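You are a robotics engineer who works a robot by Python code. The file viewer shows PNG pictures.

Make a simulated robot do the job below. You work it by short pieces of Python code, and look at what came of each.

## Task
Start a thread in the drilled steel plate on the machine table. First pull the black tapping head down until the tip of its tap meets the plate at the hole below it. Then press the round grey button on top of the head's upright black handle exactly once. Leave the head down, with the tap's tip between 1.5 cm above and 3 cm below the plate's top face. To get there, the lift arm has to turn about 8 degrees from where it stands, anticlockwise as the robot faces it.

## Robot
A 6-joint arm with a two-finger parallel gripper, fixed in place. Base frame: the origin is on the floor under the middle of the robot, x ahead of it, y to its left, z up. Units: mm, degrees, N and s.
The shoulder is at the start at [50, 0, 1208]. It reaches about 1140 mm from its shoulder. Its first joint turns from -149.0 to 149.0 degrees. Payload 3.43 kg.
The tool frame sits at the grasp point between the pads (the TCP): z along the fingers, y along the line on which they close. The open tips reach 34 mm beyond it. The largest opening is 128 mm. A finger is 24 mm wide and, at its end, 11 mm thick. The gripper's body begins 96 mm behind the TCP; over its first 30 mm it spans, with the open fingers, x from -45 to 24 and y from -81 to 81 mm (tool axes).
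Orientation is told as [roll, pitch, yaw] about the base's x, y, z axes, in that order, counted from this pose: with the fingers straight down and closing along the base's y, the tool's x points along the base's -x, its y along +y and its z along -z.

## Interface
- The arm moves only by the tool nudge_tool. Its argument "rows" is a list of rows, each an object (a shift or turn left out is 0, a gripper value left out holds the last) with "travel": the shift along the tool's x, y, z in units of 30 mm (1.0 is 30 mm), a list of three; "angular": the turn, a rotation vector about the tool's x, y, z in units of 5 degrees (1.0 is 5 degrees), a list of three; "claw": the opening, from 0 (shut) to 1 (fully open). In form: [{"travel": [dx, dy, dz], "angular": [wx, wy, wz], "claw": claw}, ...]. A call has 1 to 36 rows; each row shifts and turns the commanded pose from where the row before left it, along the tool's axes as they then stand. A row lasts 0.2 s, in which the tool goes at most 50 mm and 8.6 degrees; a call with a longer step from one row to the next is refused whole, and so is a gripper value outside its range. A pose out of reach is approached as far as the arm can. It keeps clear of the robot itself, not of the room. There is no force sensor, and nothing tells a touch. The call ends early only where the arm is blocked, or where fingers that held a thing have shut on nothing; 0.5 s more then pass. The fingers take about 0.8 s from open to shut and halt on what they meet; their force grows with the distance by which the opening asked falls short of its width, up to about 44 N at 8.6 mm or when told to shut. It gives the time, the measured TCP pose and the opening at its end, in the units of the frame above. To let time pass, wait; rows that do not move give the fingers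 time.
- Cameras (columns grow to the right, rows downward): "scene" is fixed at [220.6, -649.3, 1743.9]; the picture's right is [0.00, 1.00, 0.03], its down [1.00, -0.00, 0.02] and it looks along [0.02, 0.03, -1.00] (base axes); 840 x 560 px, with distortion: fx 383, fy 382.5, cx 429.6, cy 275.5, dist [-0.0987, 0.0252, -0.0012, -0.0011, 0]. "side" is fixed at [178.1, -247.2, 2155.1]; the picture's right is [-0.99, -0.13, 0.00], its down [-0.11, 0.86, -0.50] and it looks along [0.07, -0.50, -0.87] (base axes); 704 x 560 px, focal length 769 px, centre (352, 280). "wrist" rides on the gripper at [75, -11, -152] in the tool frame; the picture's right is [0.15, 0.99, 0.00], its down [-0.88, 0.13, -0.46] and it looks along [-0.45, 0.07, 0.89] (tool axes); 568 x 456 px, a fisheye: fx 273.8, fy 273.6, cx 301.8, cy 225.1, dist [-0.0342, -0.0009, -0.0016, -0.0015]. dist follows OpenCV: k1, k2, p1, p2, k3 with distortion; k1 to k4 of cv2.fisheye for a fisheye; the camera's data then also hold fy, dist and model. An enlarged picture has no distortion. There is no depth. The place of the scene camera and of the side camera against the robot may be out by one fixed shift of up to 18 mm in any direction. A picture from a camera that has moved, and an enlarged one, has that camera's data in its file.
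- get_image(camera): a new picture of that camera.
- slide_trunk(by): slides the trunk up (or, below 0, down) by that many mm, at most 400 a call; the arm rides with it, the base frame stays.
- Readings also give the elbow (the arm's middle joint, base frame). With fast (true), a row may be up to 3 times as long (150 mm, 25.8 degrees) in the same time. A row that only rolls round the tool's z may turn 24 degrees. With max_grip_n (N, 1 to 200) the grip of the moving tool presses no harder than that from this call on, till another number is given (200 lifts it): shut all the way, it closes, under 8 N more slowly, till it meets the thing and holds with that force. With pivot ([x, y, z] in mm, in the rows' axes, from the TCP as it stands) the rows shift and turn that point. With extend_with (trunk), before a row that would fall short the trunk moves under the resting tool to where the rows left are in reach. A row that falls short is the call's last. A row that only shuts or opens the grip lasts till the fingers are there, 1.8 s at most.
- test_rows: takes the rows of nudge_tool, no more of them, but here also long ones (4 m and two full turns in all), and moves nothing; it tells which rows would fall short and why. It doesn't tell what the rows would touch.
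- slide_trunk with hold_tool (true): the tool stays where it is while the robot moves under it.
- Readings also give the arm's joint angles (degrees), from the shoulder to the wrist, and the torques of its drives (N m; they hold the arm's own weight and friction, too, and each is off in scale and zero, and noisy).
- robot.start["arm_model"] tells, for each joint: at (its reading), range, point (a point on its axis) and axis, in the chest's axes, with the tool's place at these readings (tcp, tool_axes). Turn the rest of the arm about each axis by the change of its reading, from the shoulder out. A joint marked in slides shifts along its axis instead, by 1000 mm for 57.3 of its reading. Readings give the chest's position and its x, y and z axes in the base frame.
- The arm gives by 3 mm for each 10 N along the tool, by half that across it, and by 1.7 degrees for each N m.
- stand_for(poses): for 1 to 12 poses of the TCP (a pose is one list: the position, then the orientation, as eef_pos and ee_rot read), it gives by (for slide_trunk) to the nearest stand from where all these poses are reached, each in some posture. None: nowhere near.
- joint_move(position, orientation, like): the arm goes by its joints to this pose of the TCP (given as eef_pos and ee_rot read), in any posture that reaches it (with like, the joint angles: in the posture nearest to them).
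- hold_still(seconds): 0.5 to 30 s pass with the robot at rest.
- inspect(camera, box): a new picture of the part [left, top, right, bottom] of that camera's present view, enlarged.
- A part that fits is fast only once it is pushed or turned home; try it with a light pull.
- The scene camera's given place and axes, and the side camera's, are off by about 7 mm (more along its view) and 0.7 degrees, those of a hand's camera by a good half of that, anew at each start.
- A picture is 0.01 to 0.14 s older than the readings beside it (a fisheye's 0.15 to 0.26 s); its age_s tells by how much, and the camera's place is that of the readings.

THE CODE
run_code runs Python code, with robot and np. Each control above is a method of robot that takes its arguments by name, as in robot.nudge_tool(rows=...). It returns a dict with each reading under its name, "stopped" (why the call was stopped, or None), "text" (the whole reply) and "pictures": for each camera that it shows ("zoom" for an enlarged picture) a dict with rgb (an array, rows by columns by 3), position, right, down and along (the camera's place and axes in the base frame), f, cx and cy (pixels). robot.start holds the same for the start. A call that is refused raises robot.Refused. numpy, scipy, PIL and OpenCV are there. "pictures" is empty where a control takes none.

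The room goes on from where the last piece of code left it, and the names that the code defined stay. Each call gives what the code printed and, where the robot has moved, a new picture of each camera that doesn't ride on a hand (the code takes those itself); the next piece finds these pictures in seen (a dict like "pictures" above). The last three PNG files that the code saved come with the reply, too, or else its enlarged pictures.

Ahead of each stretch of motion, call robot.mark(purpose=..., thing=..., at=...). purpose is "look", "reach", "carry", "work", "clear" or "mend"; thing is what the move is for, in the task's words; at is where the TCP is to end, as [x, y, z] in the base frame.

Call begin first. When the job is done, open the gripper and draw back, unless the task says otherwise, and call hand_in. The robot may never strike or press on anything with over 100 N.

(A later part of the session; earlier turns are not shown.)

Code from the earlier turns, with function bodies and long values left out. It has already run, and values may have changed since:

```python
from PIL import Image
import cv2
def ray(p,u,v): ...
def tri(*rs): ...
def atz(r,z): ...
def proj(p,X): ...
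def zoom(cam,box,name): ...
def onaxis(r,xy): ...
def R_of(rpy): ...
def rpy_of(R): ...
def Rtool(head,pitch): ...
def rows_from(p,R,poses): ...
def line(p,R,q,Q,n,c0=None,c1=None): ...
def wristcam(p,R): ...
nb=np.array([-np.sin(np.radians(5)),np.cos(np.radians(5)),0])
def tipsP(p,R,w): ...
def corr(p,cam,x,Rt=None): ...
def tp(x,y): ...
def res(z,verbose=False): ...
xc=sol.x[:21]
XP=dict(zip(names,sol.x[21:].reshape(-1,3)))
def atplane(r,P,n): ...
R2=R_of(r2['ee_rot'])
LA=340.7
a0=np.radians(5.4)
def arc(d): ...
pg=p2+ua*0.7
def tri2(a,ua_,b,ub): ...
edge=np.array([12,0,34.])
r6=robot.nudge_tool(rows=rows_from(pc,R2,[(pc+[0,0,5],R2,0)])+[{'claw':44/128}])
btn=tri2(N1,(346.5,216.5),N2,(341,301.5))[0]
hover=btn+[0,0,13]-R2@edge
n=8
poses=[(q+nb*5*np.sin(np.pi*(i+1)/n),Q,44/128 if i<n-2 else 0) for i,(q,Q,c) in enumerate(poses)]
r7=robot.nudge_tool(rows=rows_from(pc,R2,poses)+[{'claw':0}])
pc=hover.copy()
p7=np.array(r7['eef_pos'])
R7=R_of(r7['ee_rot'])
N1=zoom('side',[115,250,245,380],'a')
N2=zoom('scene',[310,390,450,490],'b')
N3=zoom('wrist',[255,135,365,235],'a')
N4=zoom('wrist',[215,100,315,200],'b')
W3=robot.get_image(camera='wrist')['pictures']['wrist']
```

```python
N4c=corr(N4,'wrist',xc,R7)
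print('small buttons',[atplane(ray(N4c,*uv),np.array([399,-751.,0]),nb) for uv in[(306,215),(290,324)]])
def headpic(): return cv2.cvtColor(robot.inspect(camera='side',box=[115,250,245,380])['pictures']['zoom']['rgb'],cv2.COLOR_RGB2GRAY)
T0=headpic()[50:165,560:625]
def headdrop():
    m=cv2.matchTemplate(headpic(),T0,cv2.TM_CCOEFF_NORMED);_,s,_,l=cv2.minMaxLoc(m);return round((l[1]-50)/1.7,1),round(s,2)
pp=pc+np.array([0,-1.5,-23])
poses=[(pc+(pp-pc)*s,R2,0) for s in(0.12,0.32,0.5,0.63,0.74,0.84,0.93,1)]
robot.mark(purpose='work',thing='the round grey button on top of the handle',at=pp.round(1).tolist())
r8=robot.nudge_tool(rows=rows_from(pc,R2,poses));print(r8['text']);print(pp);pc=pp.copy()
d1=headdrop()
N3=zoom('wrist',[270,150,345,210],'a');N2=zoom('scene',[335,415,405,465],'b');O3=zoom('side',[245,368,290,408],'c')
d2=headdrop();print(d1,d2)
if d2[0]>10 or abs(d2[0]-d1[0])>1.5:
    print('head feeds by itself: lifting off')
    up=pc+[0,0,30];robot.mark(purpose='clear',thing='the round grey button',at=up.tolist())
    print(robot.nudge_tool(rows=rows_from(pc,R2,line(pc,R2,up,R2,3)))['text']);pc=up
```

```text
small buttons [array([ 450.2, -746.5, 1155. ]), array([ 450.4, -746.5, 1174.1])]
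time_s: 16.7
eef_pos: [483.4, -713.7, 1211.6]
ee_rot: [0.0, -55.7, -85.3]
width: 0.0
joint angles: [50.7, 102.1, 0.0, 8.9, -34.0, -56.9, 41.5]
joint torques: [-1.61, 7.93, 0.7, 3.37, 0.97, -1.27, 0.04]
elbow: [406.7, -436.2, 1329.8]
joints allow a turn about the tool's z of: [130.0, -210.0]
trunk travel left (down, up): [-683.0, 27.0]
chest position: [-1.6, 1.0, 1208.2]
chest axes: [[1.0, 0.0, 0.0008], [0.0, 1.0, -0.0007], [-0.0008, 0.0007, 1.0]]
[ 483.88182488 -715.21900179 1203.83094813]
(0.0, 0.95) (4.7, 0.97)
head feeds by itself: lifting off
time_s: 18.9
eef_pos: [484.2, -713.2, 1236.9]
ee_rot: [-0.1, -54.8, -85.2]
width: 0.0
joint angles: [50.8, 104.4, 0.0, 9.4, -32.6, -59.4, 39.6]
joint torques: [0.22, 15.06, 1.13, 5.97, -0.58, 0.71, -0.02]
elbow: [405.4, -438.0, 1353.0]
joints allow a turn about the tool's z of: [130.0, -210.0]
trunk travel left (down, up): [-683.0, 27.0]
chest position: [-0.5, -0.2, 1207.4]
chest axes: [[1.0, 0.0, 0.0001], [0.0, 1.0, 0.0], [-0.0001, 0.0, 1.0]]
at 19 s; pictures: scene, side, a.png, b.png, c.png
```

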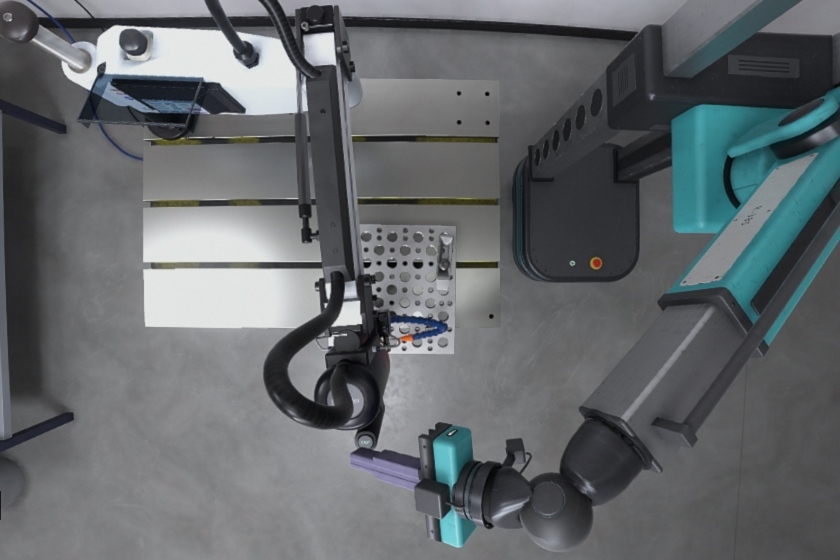

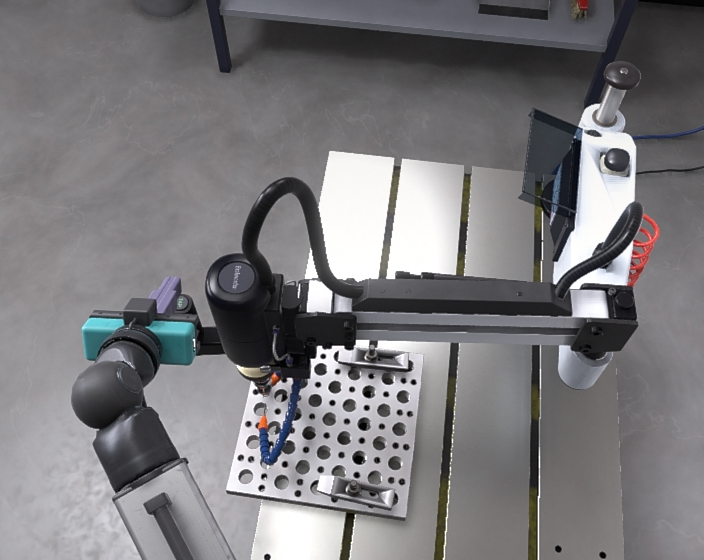

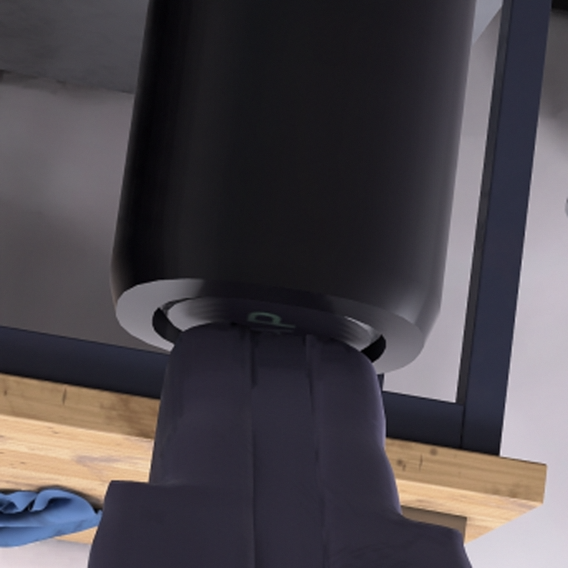

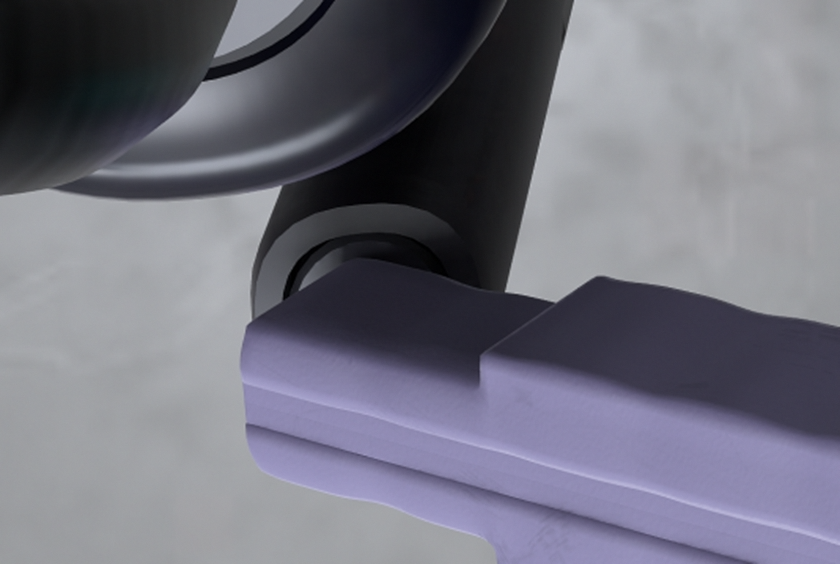

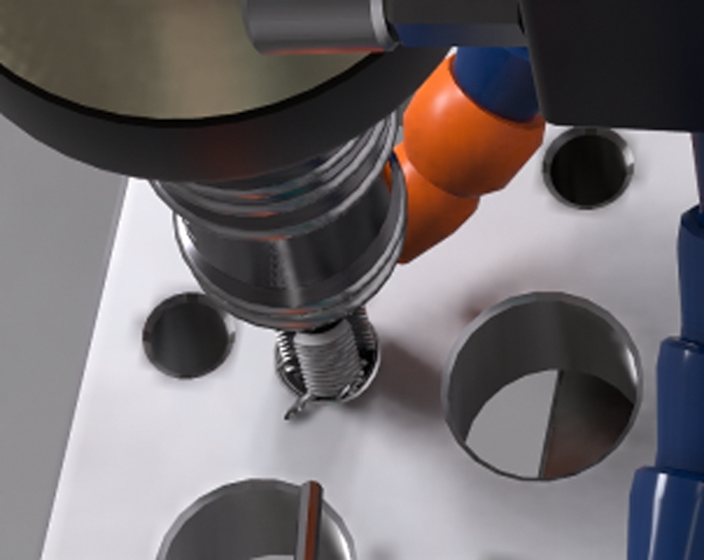

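```python
print(headdrop())
back=pc+nb*150+np.array([20,0,15.])
n=10;poses=line(pc,R2,back,R2,n)
poses=[(q,Q,0 if i<5 else min(1,(i-4)/3)) for i,(q,Q,c) in enumerate(poses)]
rows=rows_from(pc,R2,poses);t=robot.test_rows(rows=rows)['text'];print(t);assert 'every row' in t
robot.mark(purpose='clear',thing='the black tapping head',at=back.round(1).tolist())
r9=robot.nudge_tool(rows=rows);print(r9['text']);pc=back
print(headdrop())
N1=zoom('side',[115,250,245,380],'a');N2=zoom('scene',[310,390,450,490],'b')
W4=robot.get_image(camera='wrist')['pictures']['wrist'];Image.fromarray(W4['rgb']).resize((1136,912),Image.LANCZOS).save('w1.png')
```

```text
(6.5, 0.93)
every row is in reach
time_s: 23.3
eef_pos: [493.2, -564.8, 1251.6]
ee_rot: [0.4, -54.8, -85.4]
width: 127.9
joint angles: [40.6, 108.3, 0.0, 4.0, -38.2, -68.1, 46.0]
joint torques: [-0.25, 12.51, 1.06, 8.67, -0.66, 0.6, 0.03]
elbow: [402.2, -303.1, 1360.5]
joints allow a turn about the tool's z of: [120.0, -210.0]
trunk travel left (down, up): [-683.0, 27.0]
chest position: [-0.5, -0.2, 1207.5]
chest axes: [[1.0, 0.0, 0.0001], [0.0, 1.0, 0.0], [-0.0001, 0.0, 1.0]]
(6.5, 0.99)
at 23 s; pictures: scene, side, a.png, b.png, w1.png
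```

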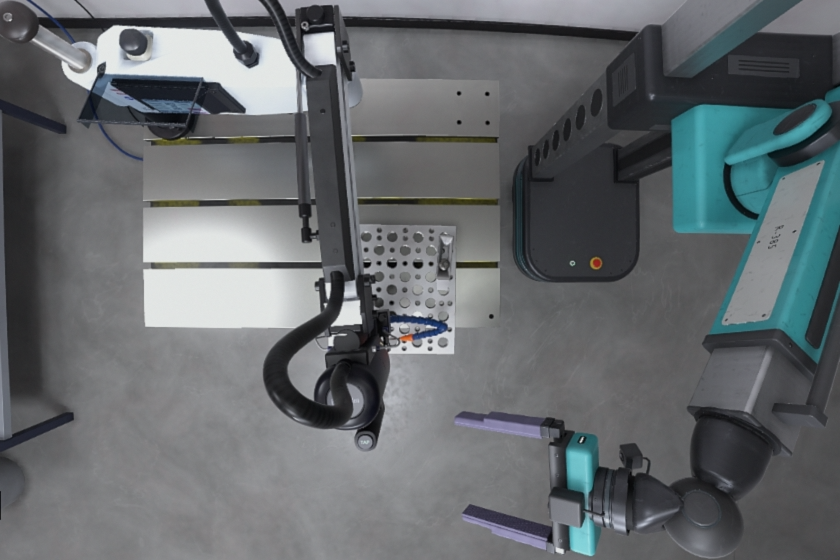

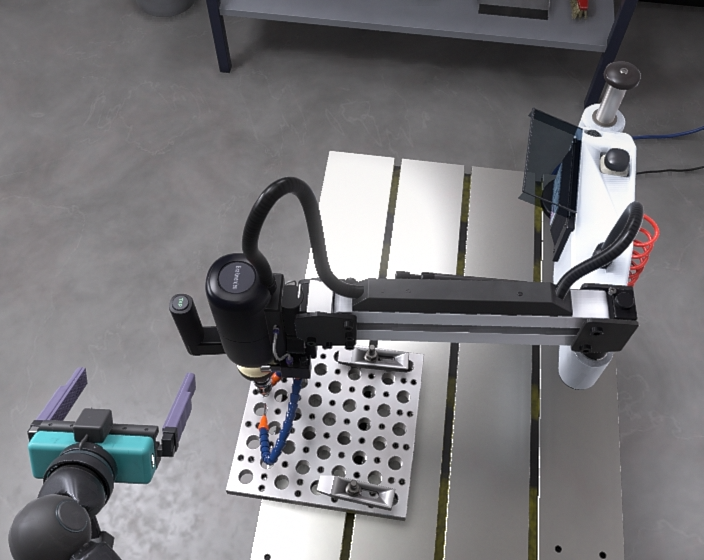

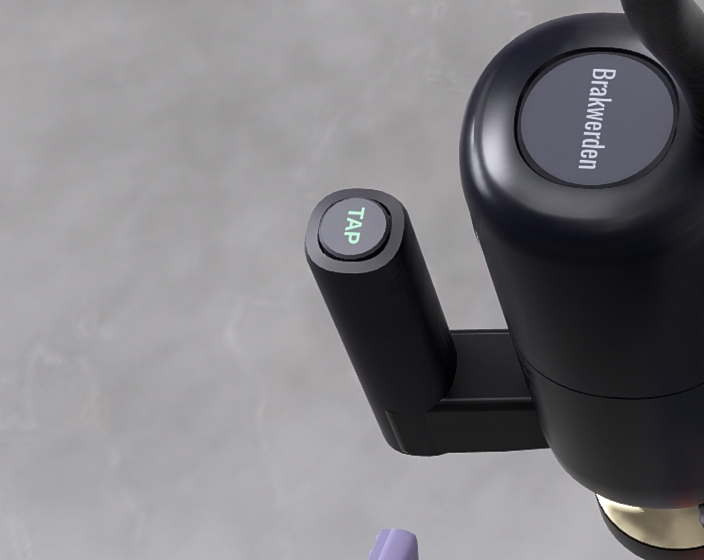

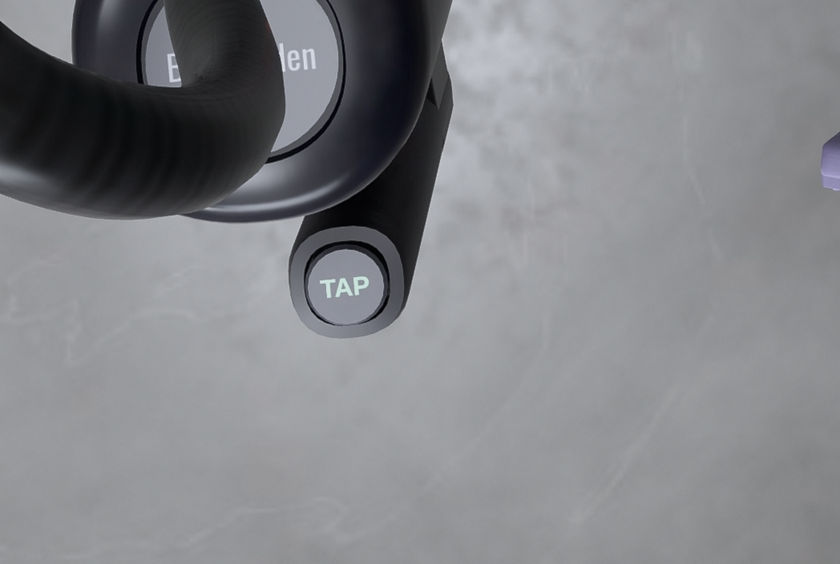

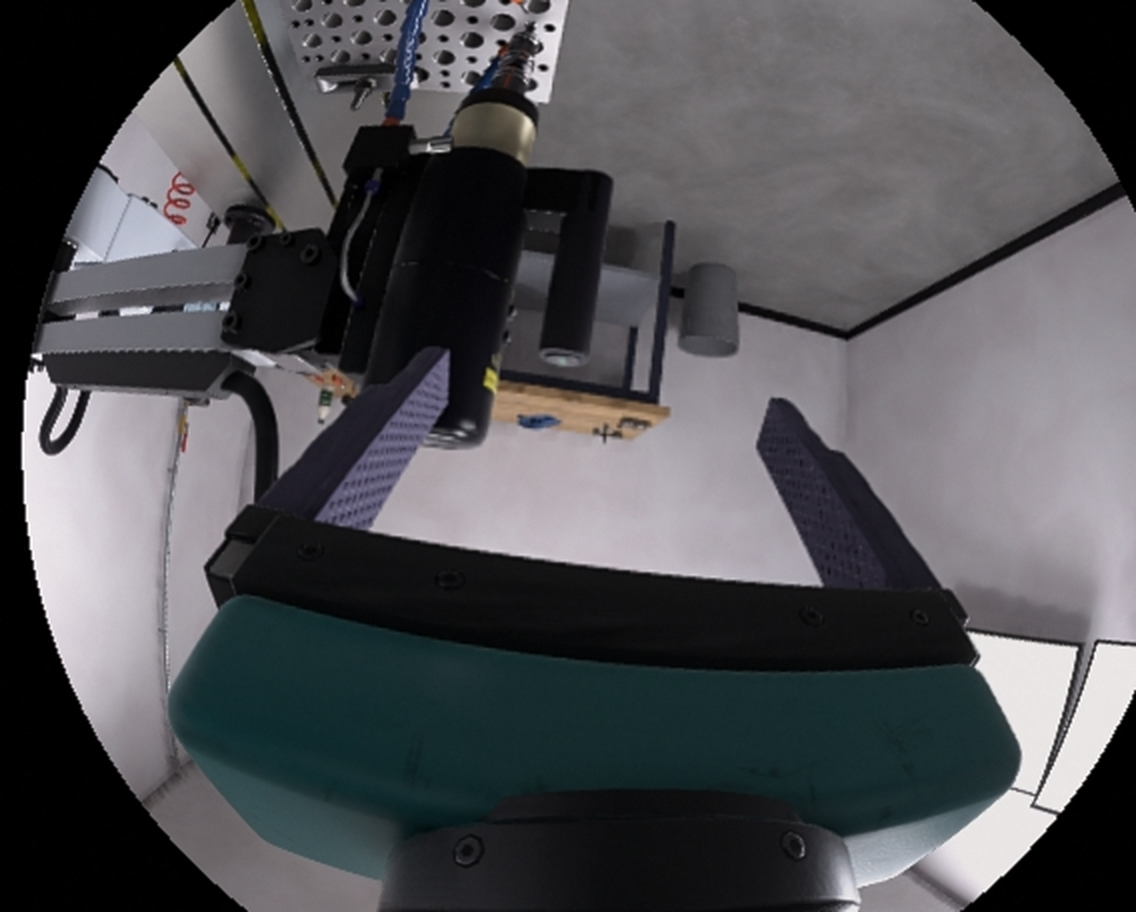

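```python
bb=tri2(N1,(353.5,226),N2,(345,287));d=1225.4-bb[0][2]
print(bb,'descent',d,'deg',np.degrees(a0-np.arcsin(np.sin(a0)-d/LA)),'tip vs plate',XP['tip'][2]-d-825.5)
zoom('wrist',[235,0,300,55],'a');zoom('wrist',[60,125,130,180],'b');zoom('side',[245,368,290,408],'c');print(headdrop())
```

```text
(array([ 484.5, -734.3, 1178.8]), [0.2, 0.2]) descent 46.600000000000136 deg 7.8454909032396065 tip vs plate -10.20472915260973
(6.5, 0.99)
at 23 s; pictures: a.png, b.png, c.png
```

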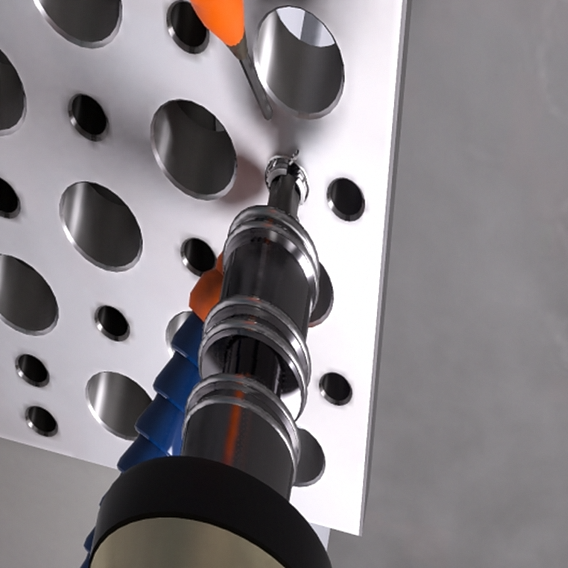

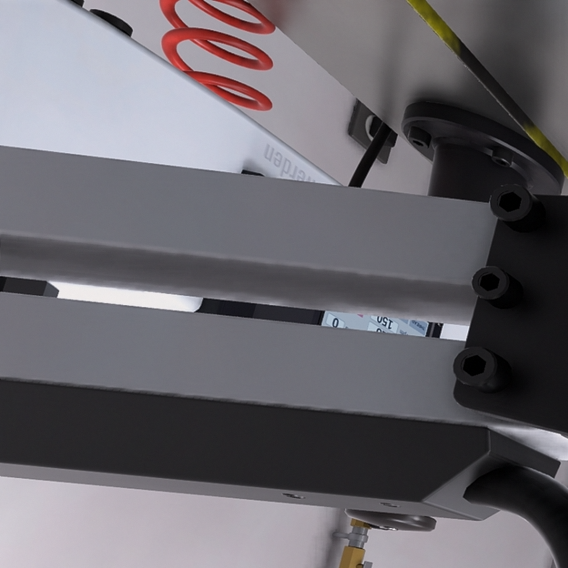

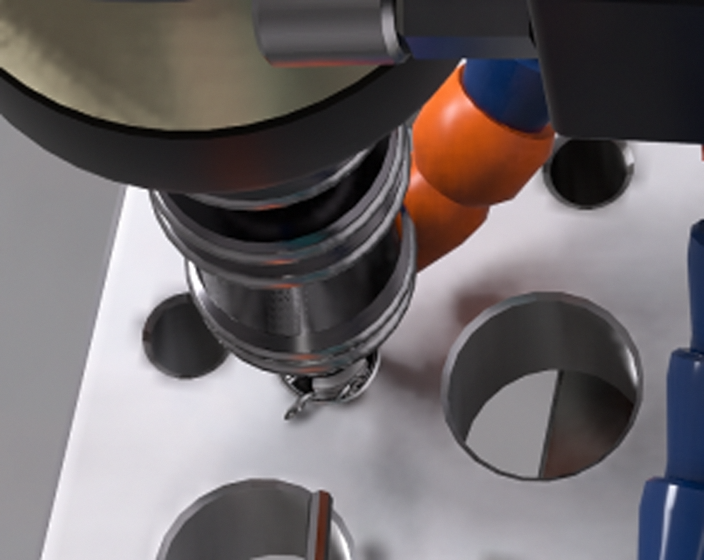

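```python
print(robot.hold_still(seconds=5)['time_s'])
zoom('wrist',[235,0,300,55],'a');zoom('wrist',[80,140,120,170],'b');O5=zoom('side',[245,368,290,408],'c');print(headdrop())
```

```text
28.3
(6.5, 0.99)
at 28 s; pictures: scene, side, a.png, b.png, c.png
```

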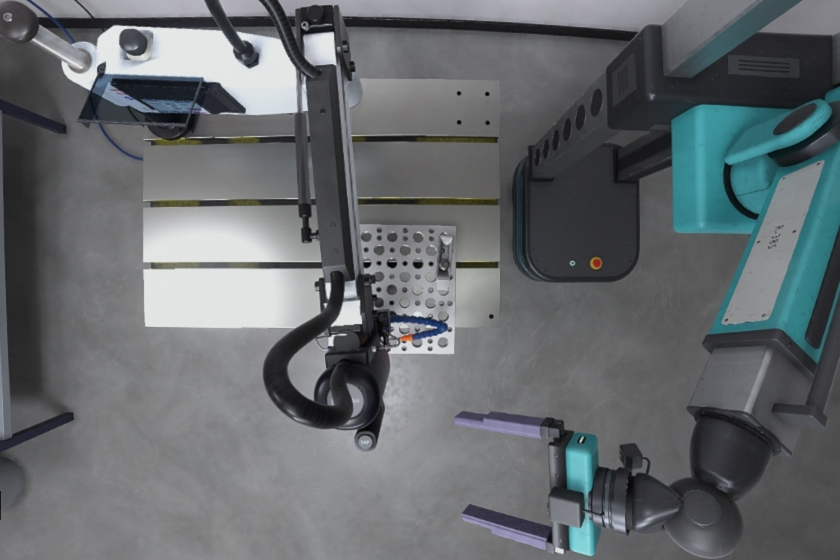

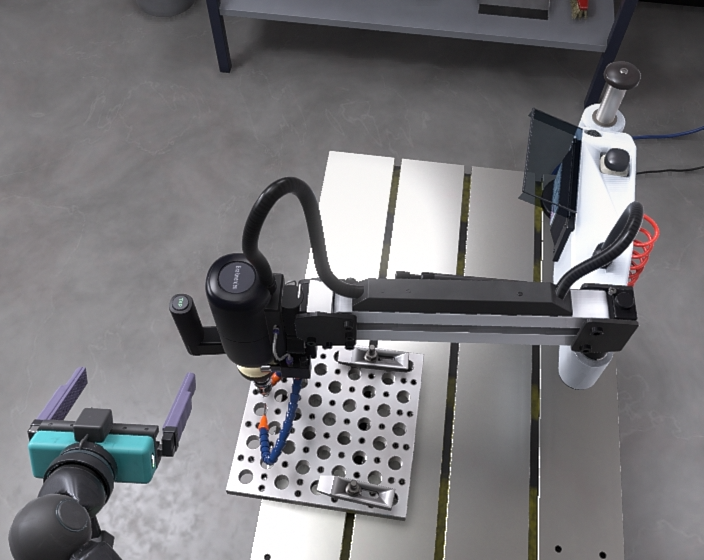

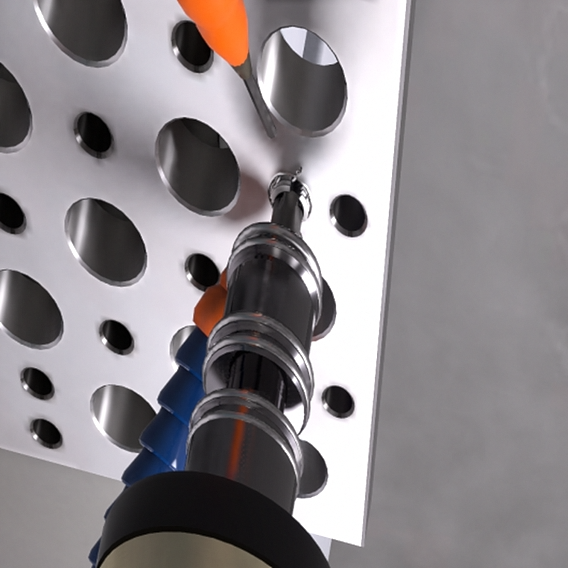

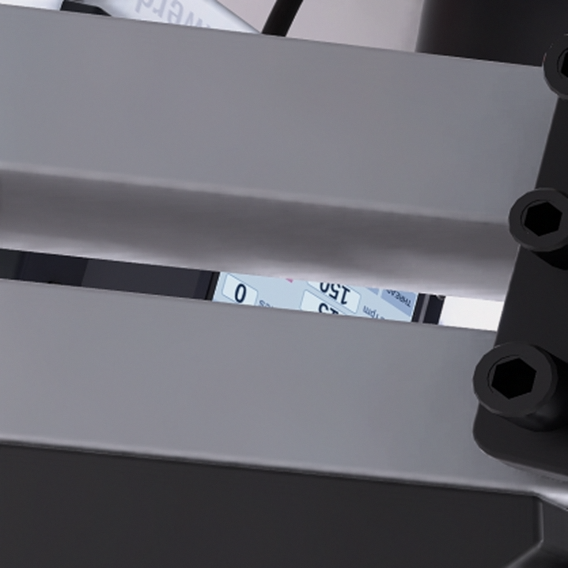

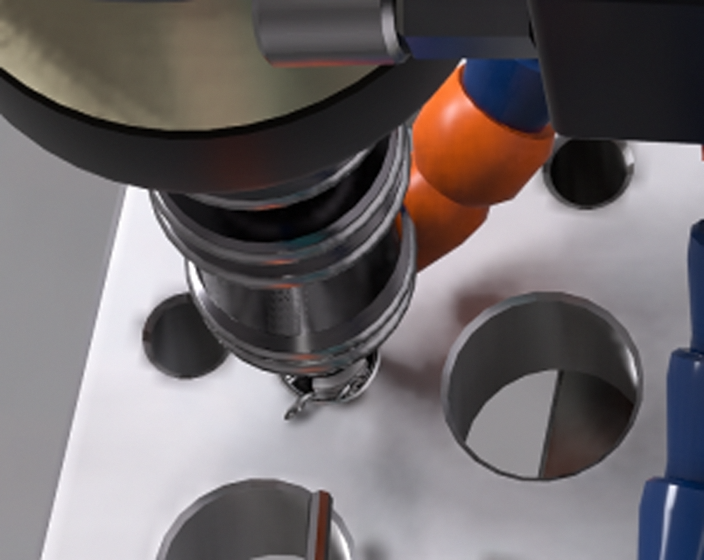

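Request:
hand_in()

```text
Handed in.
```

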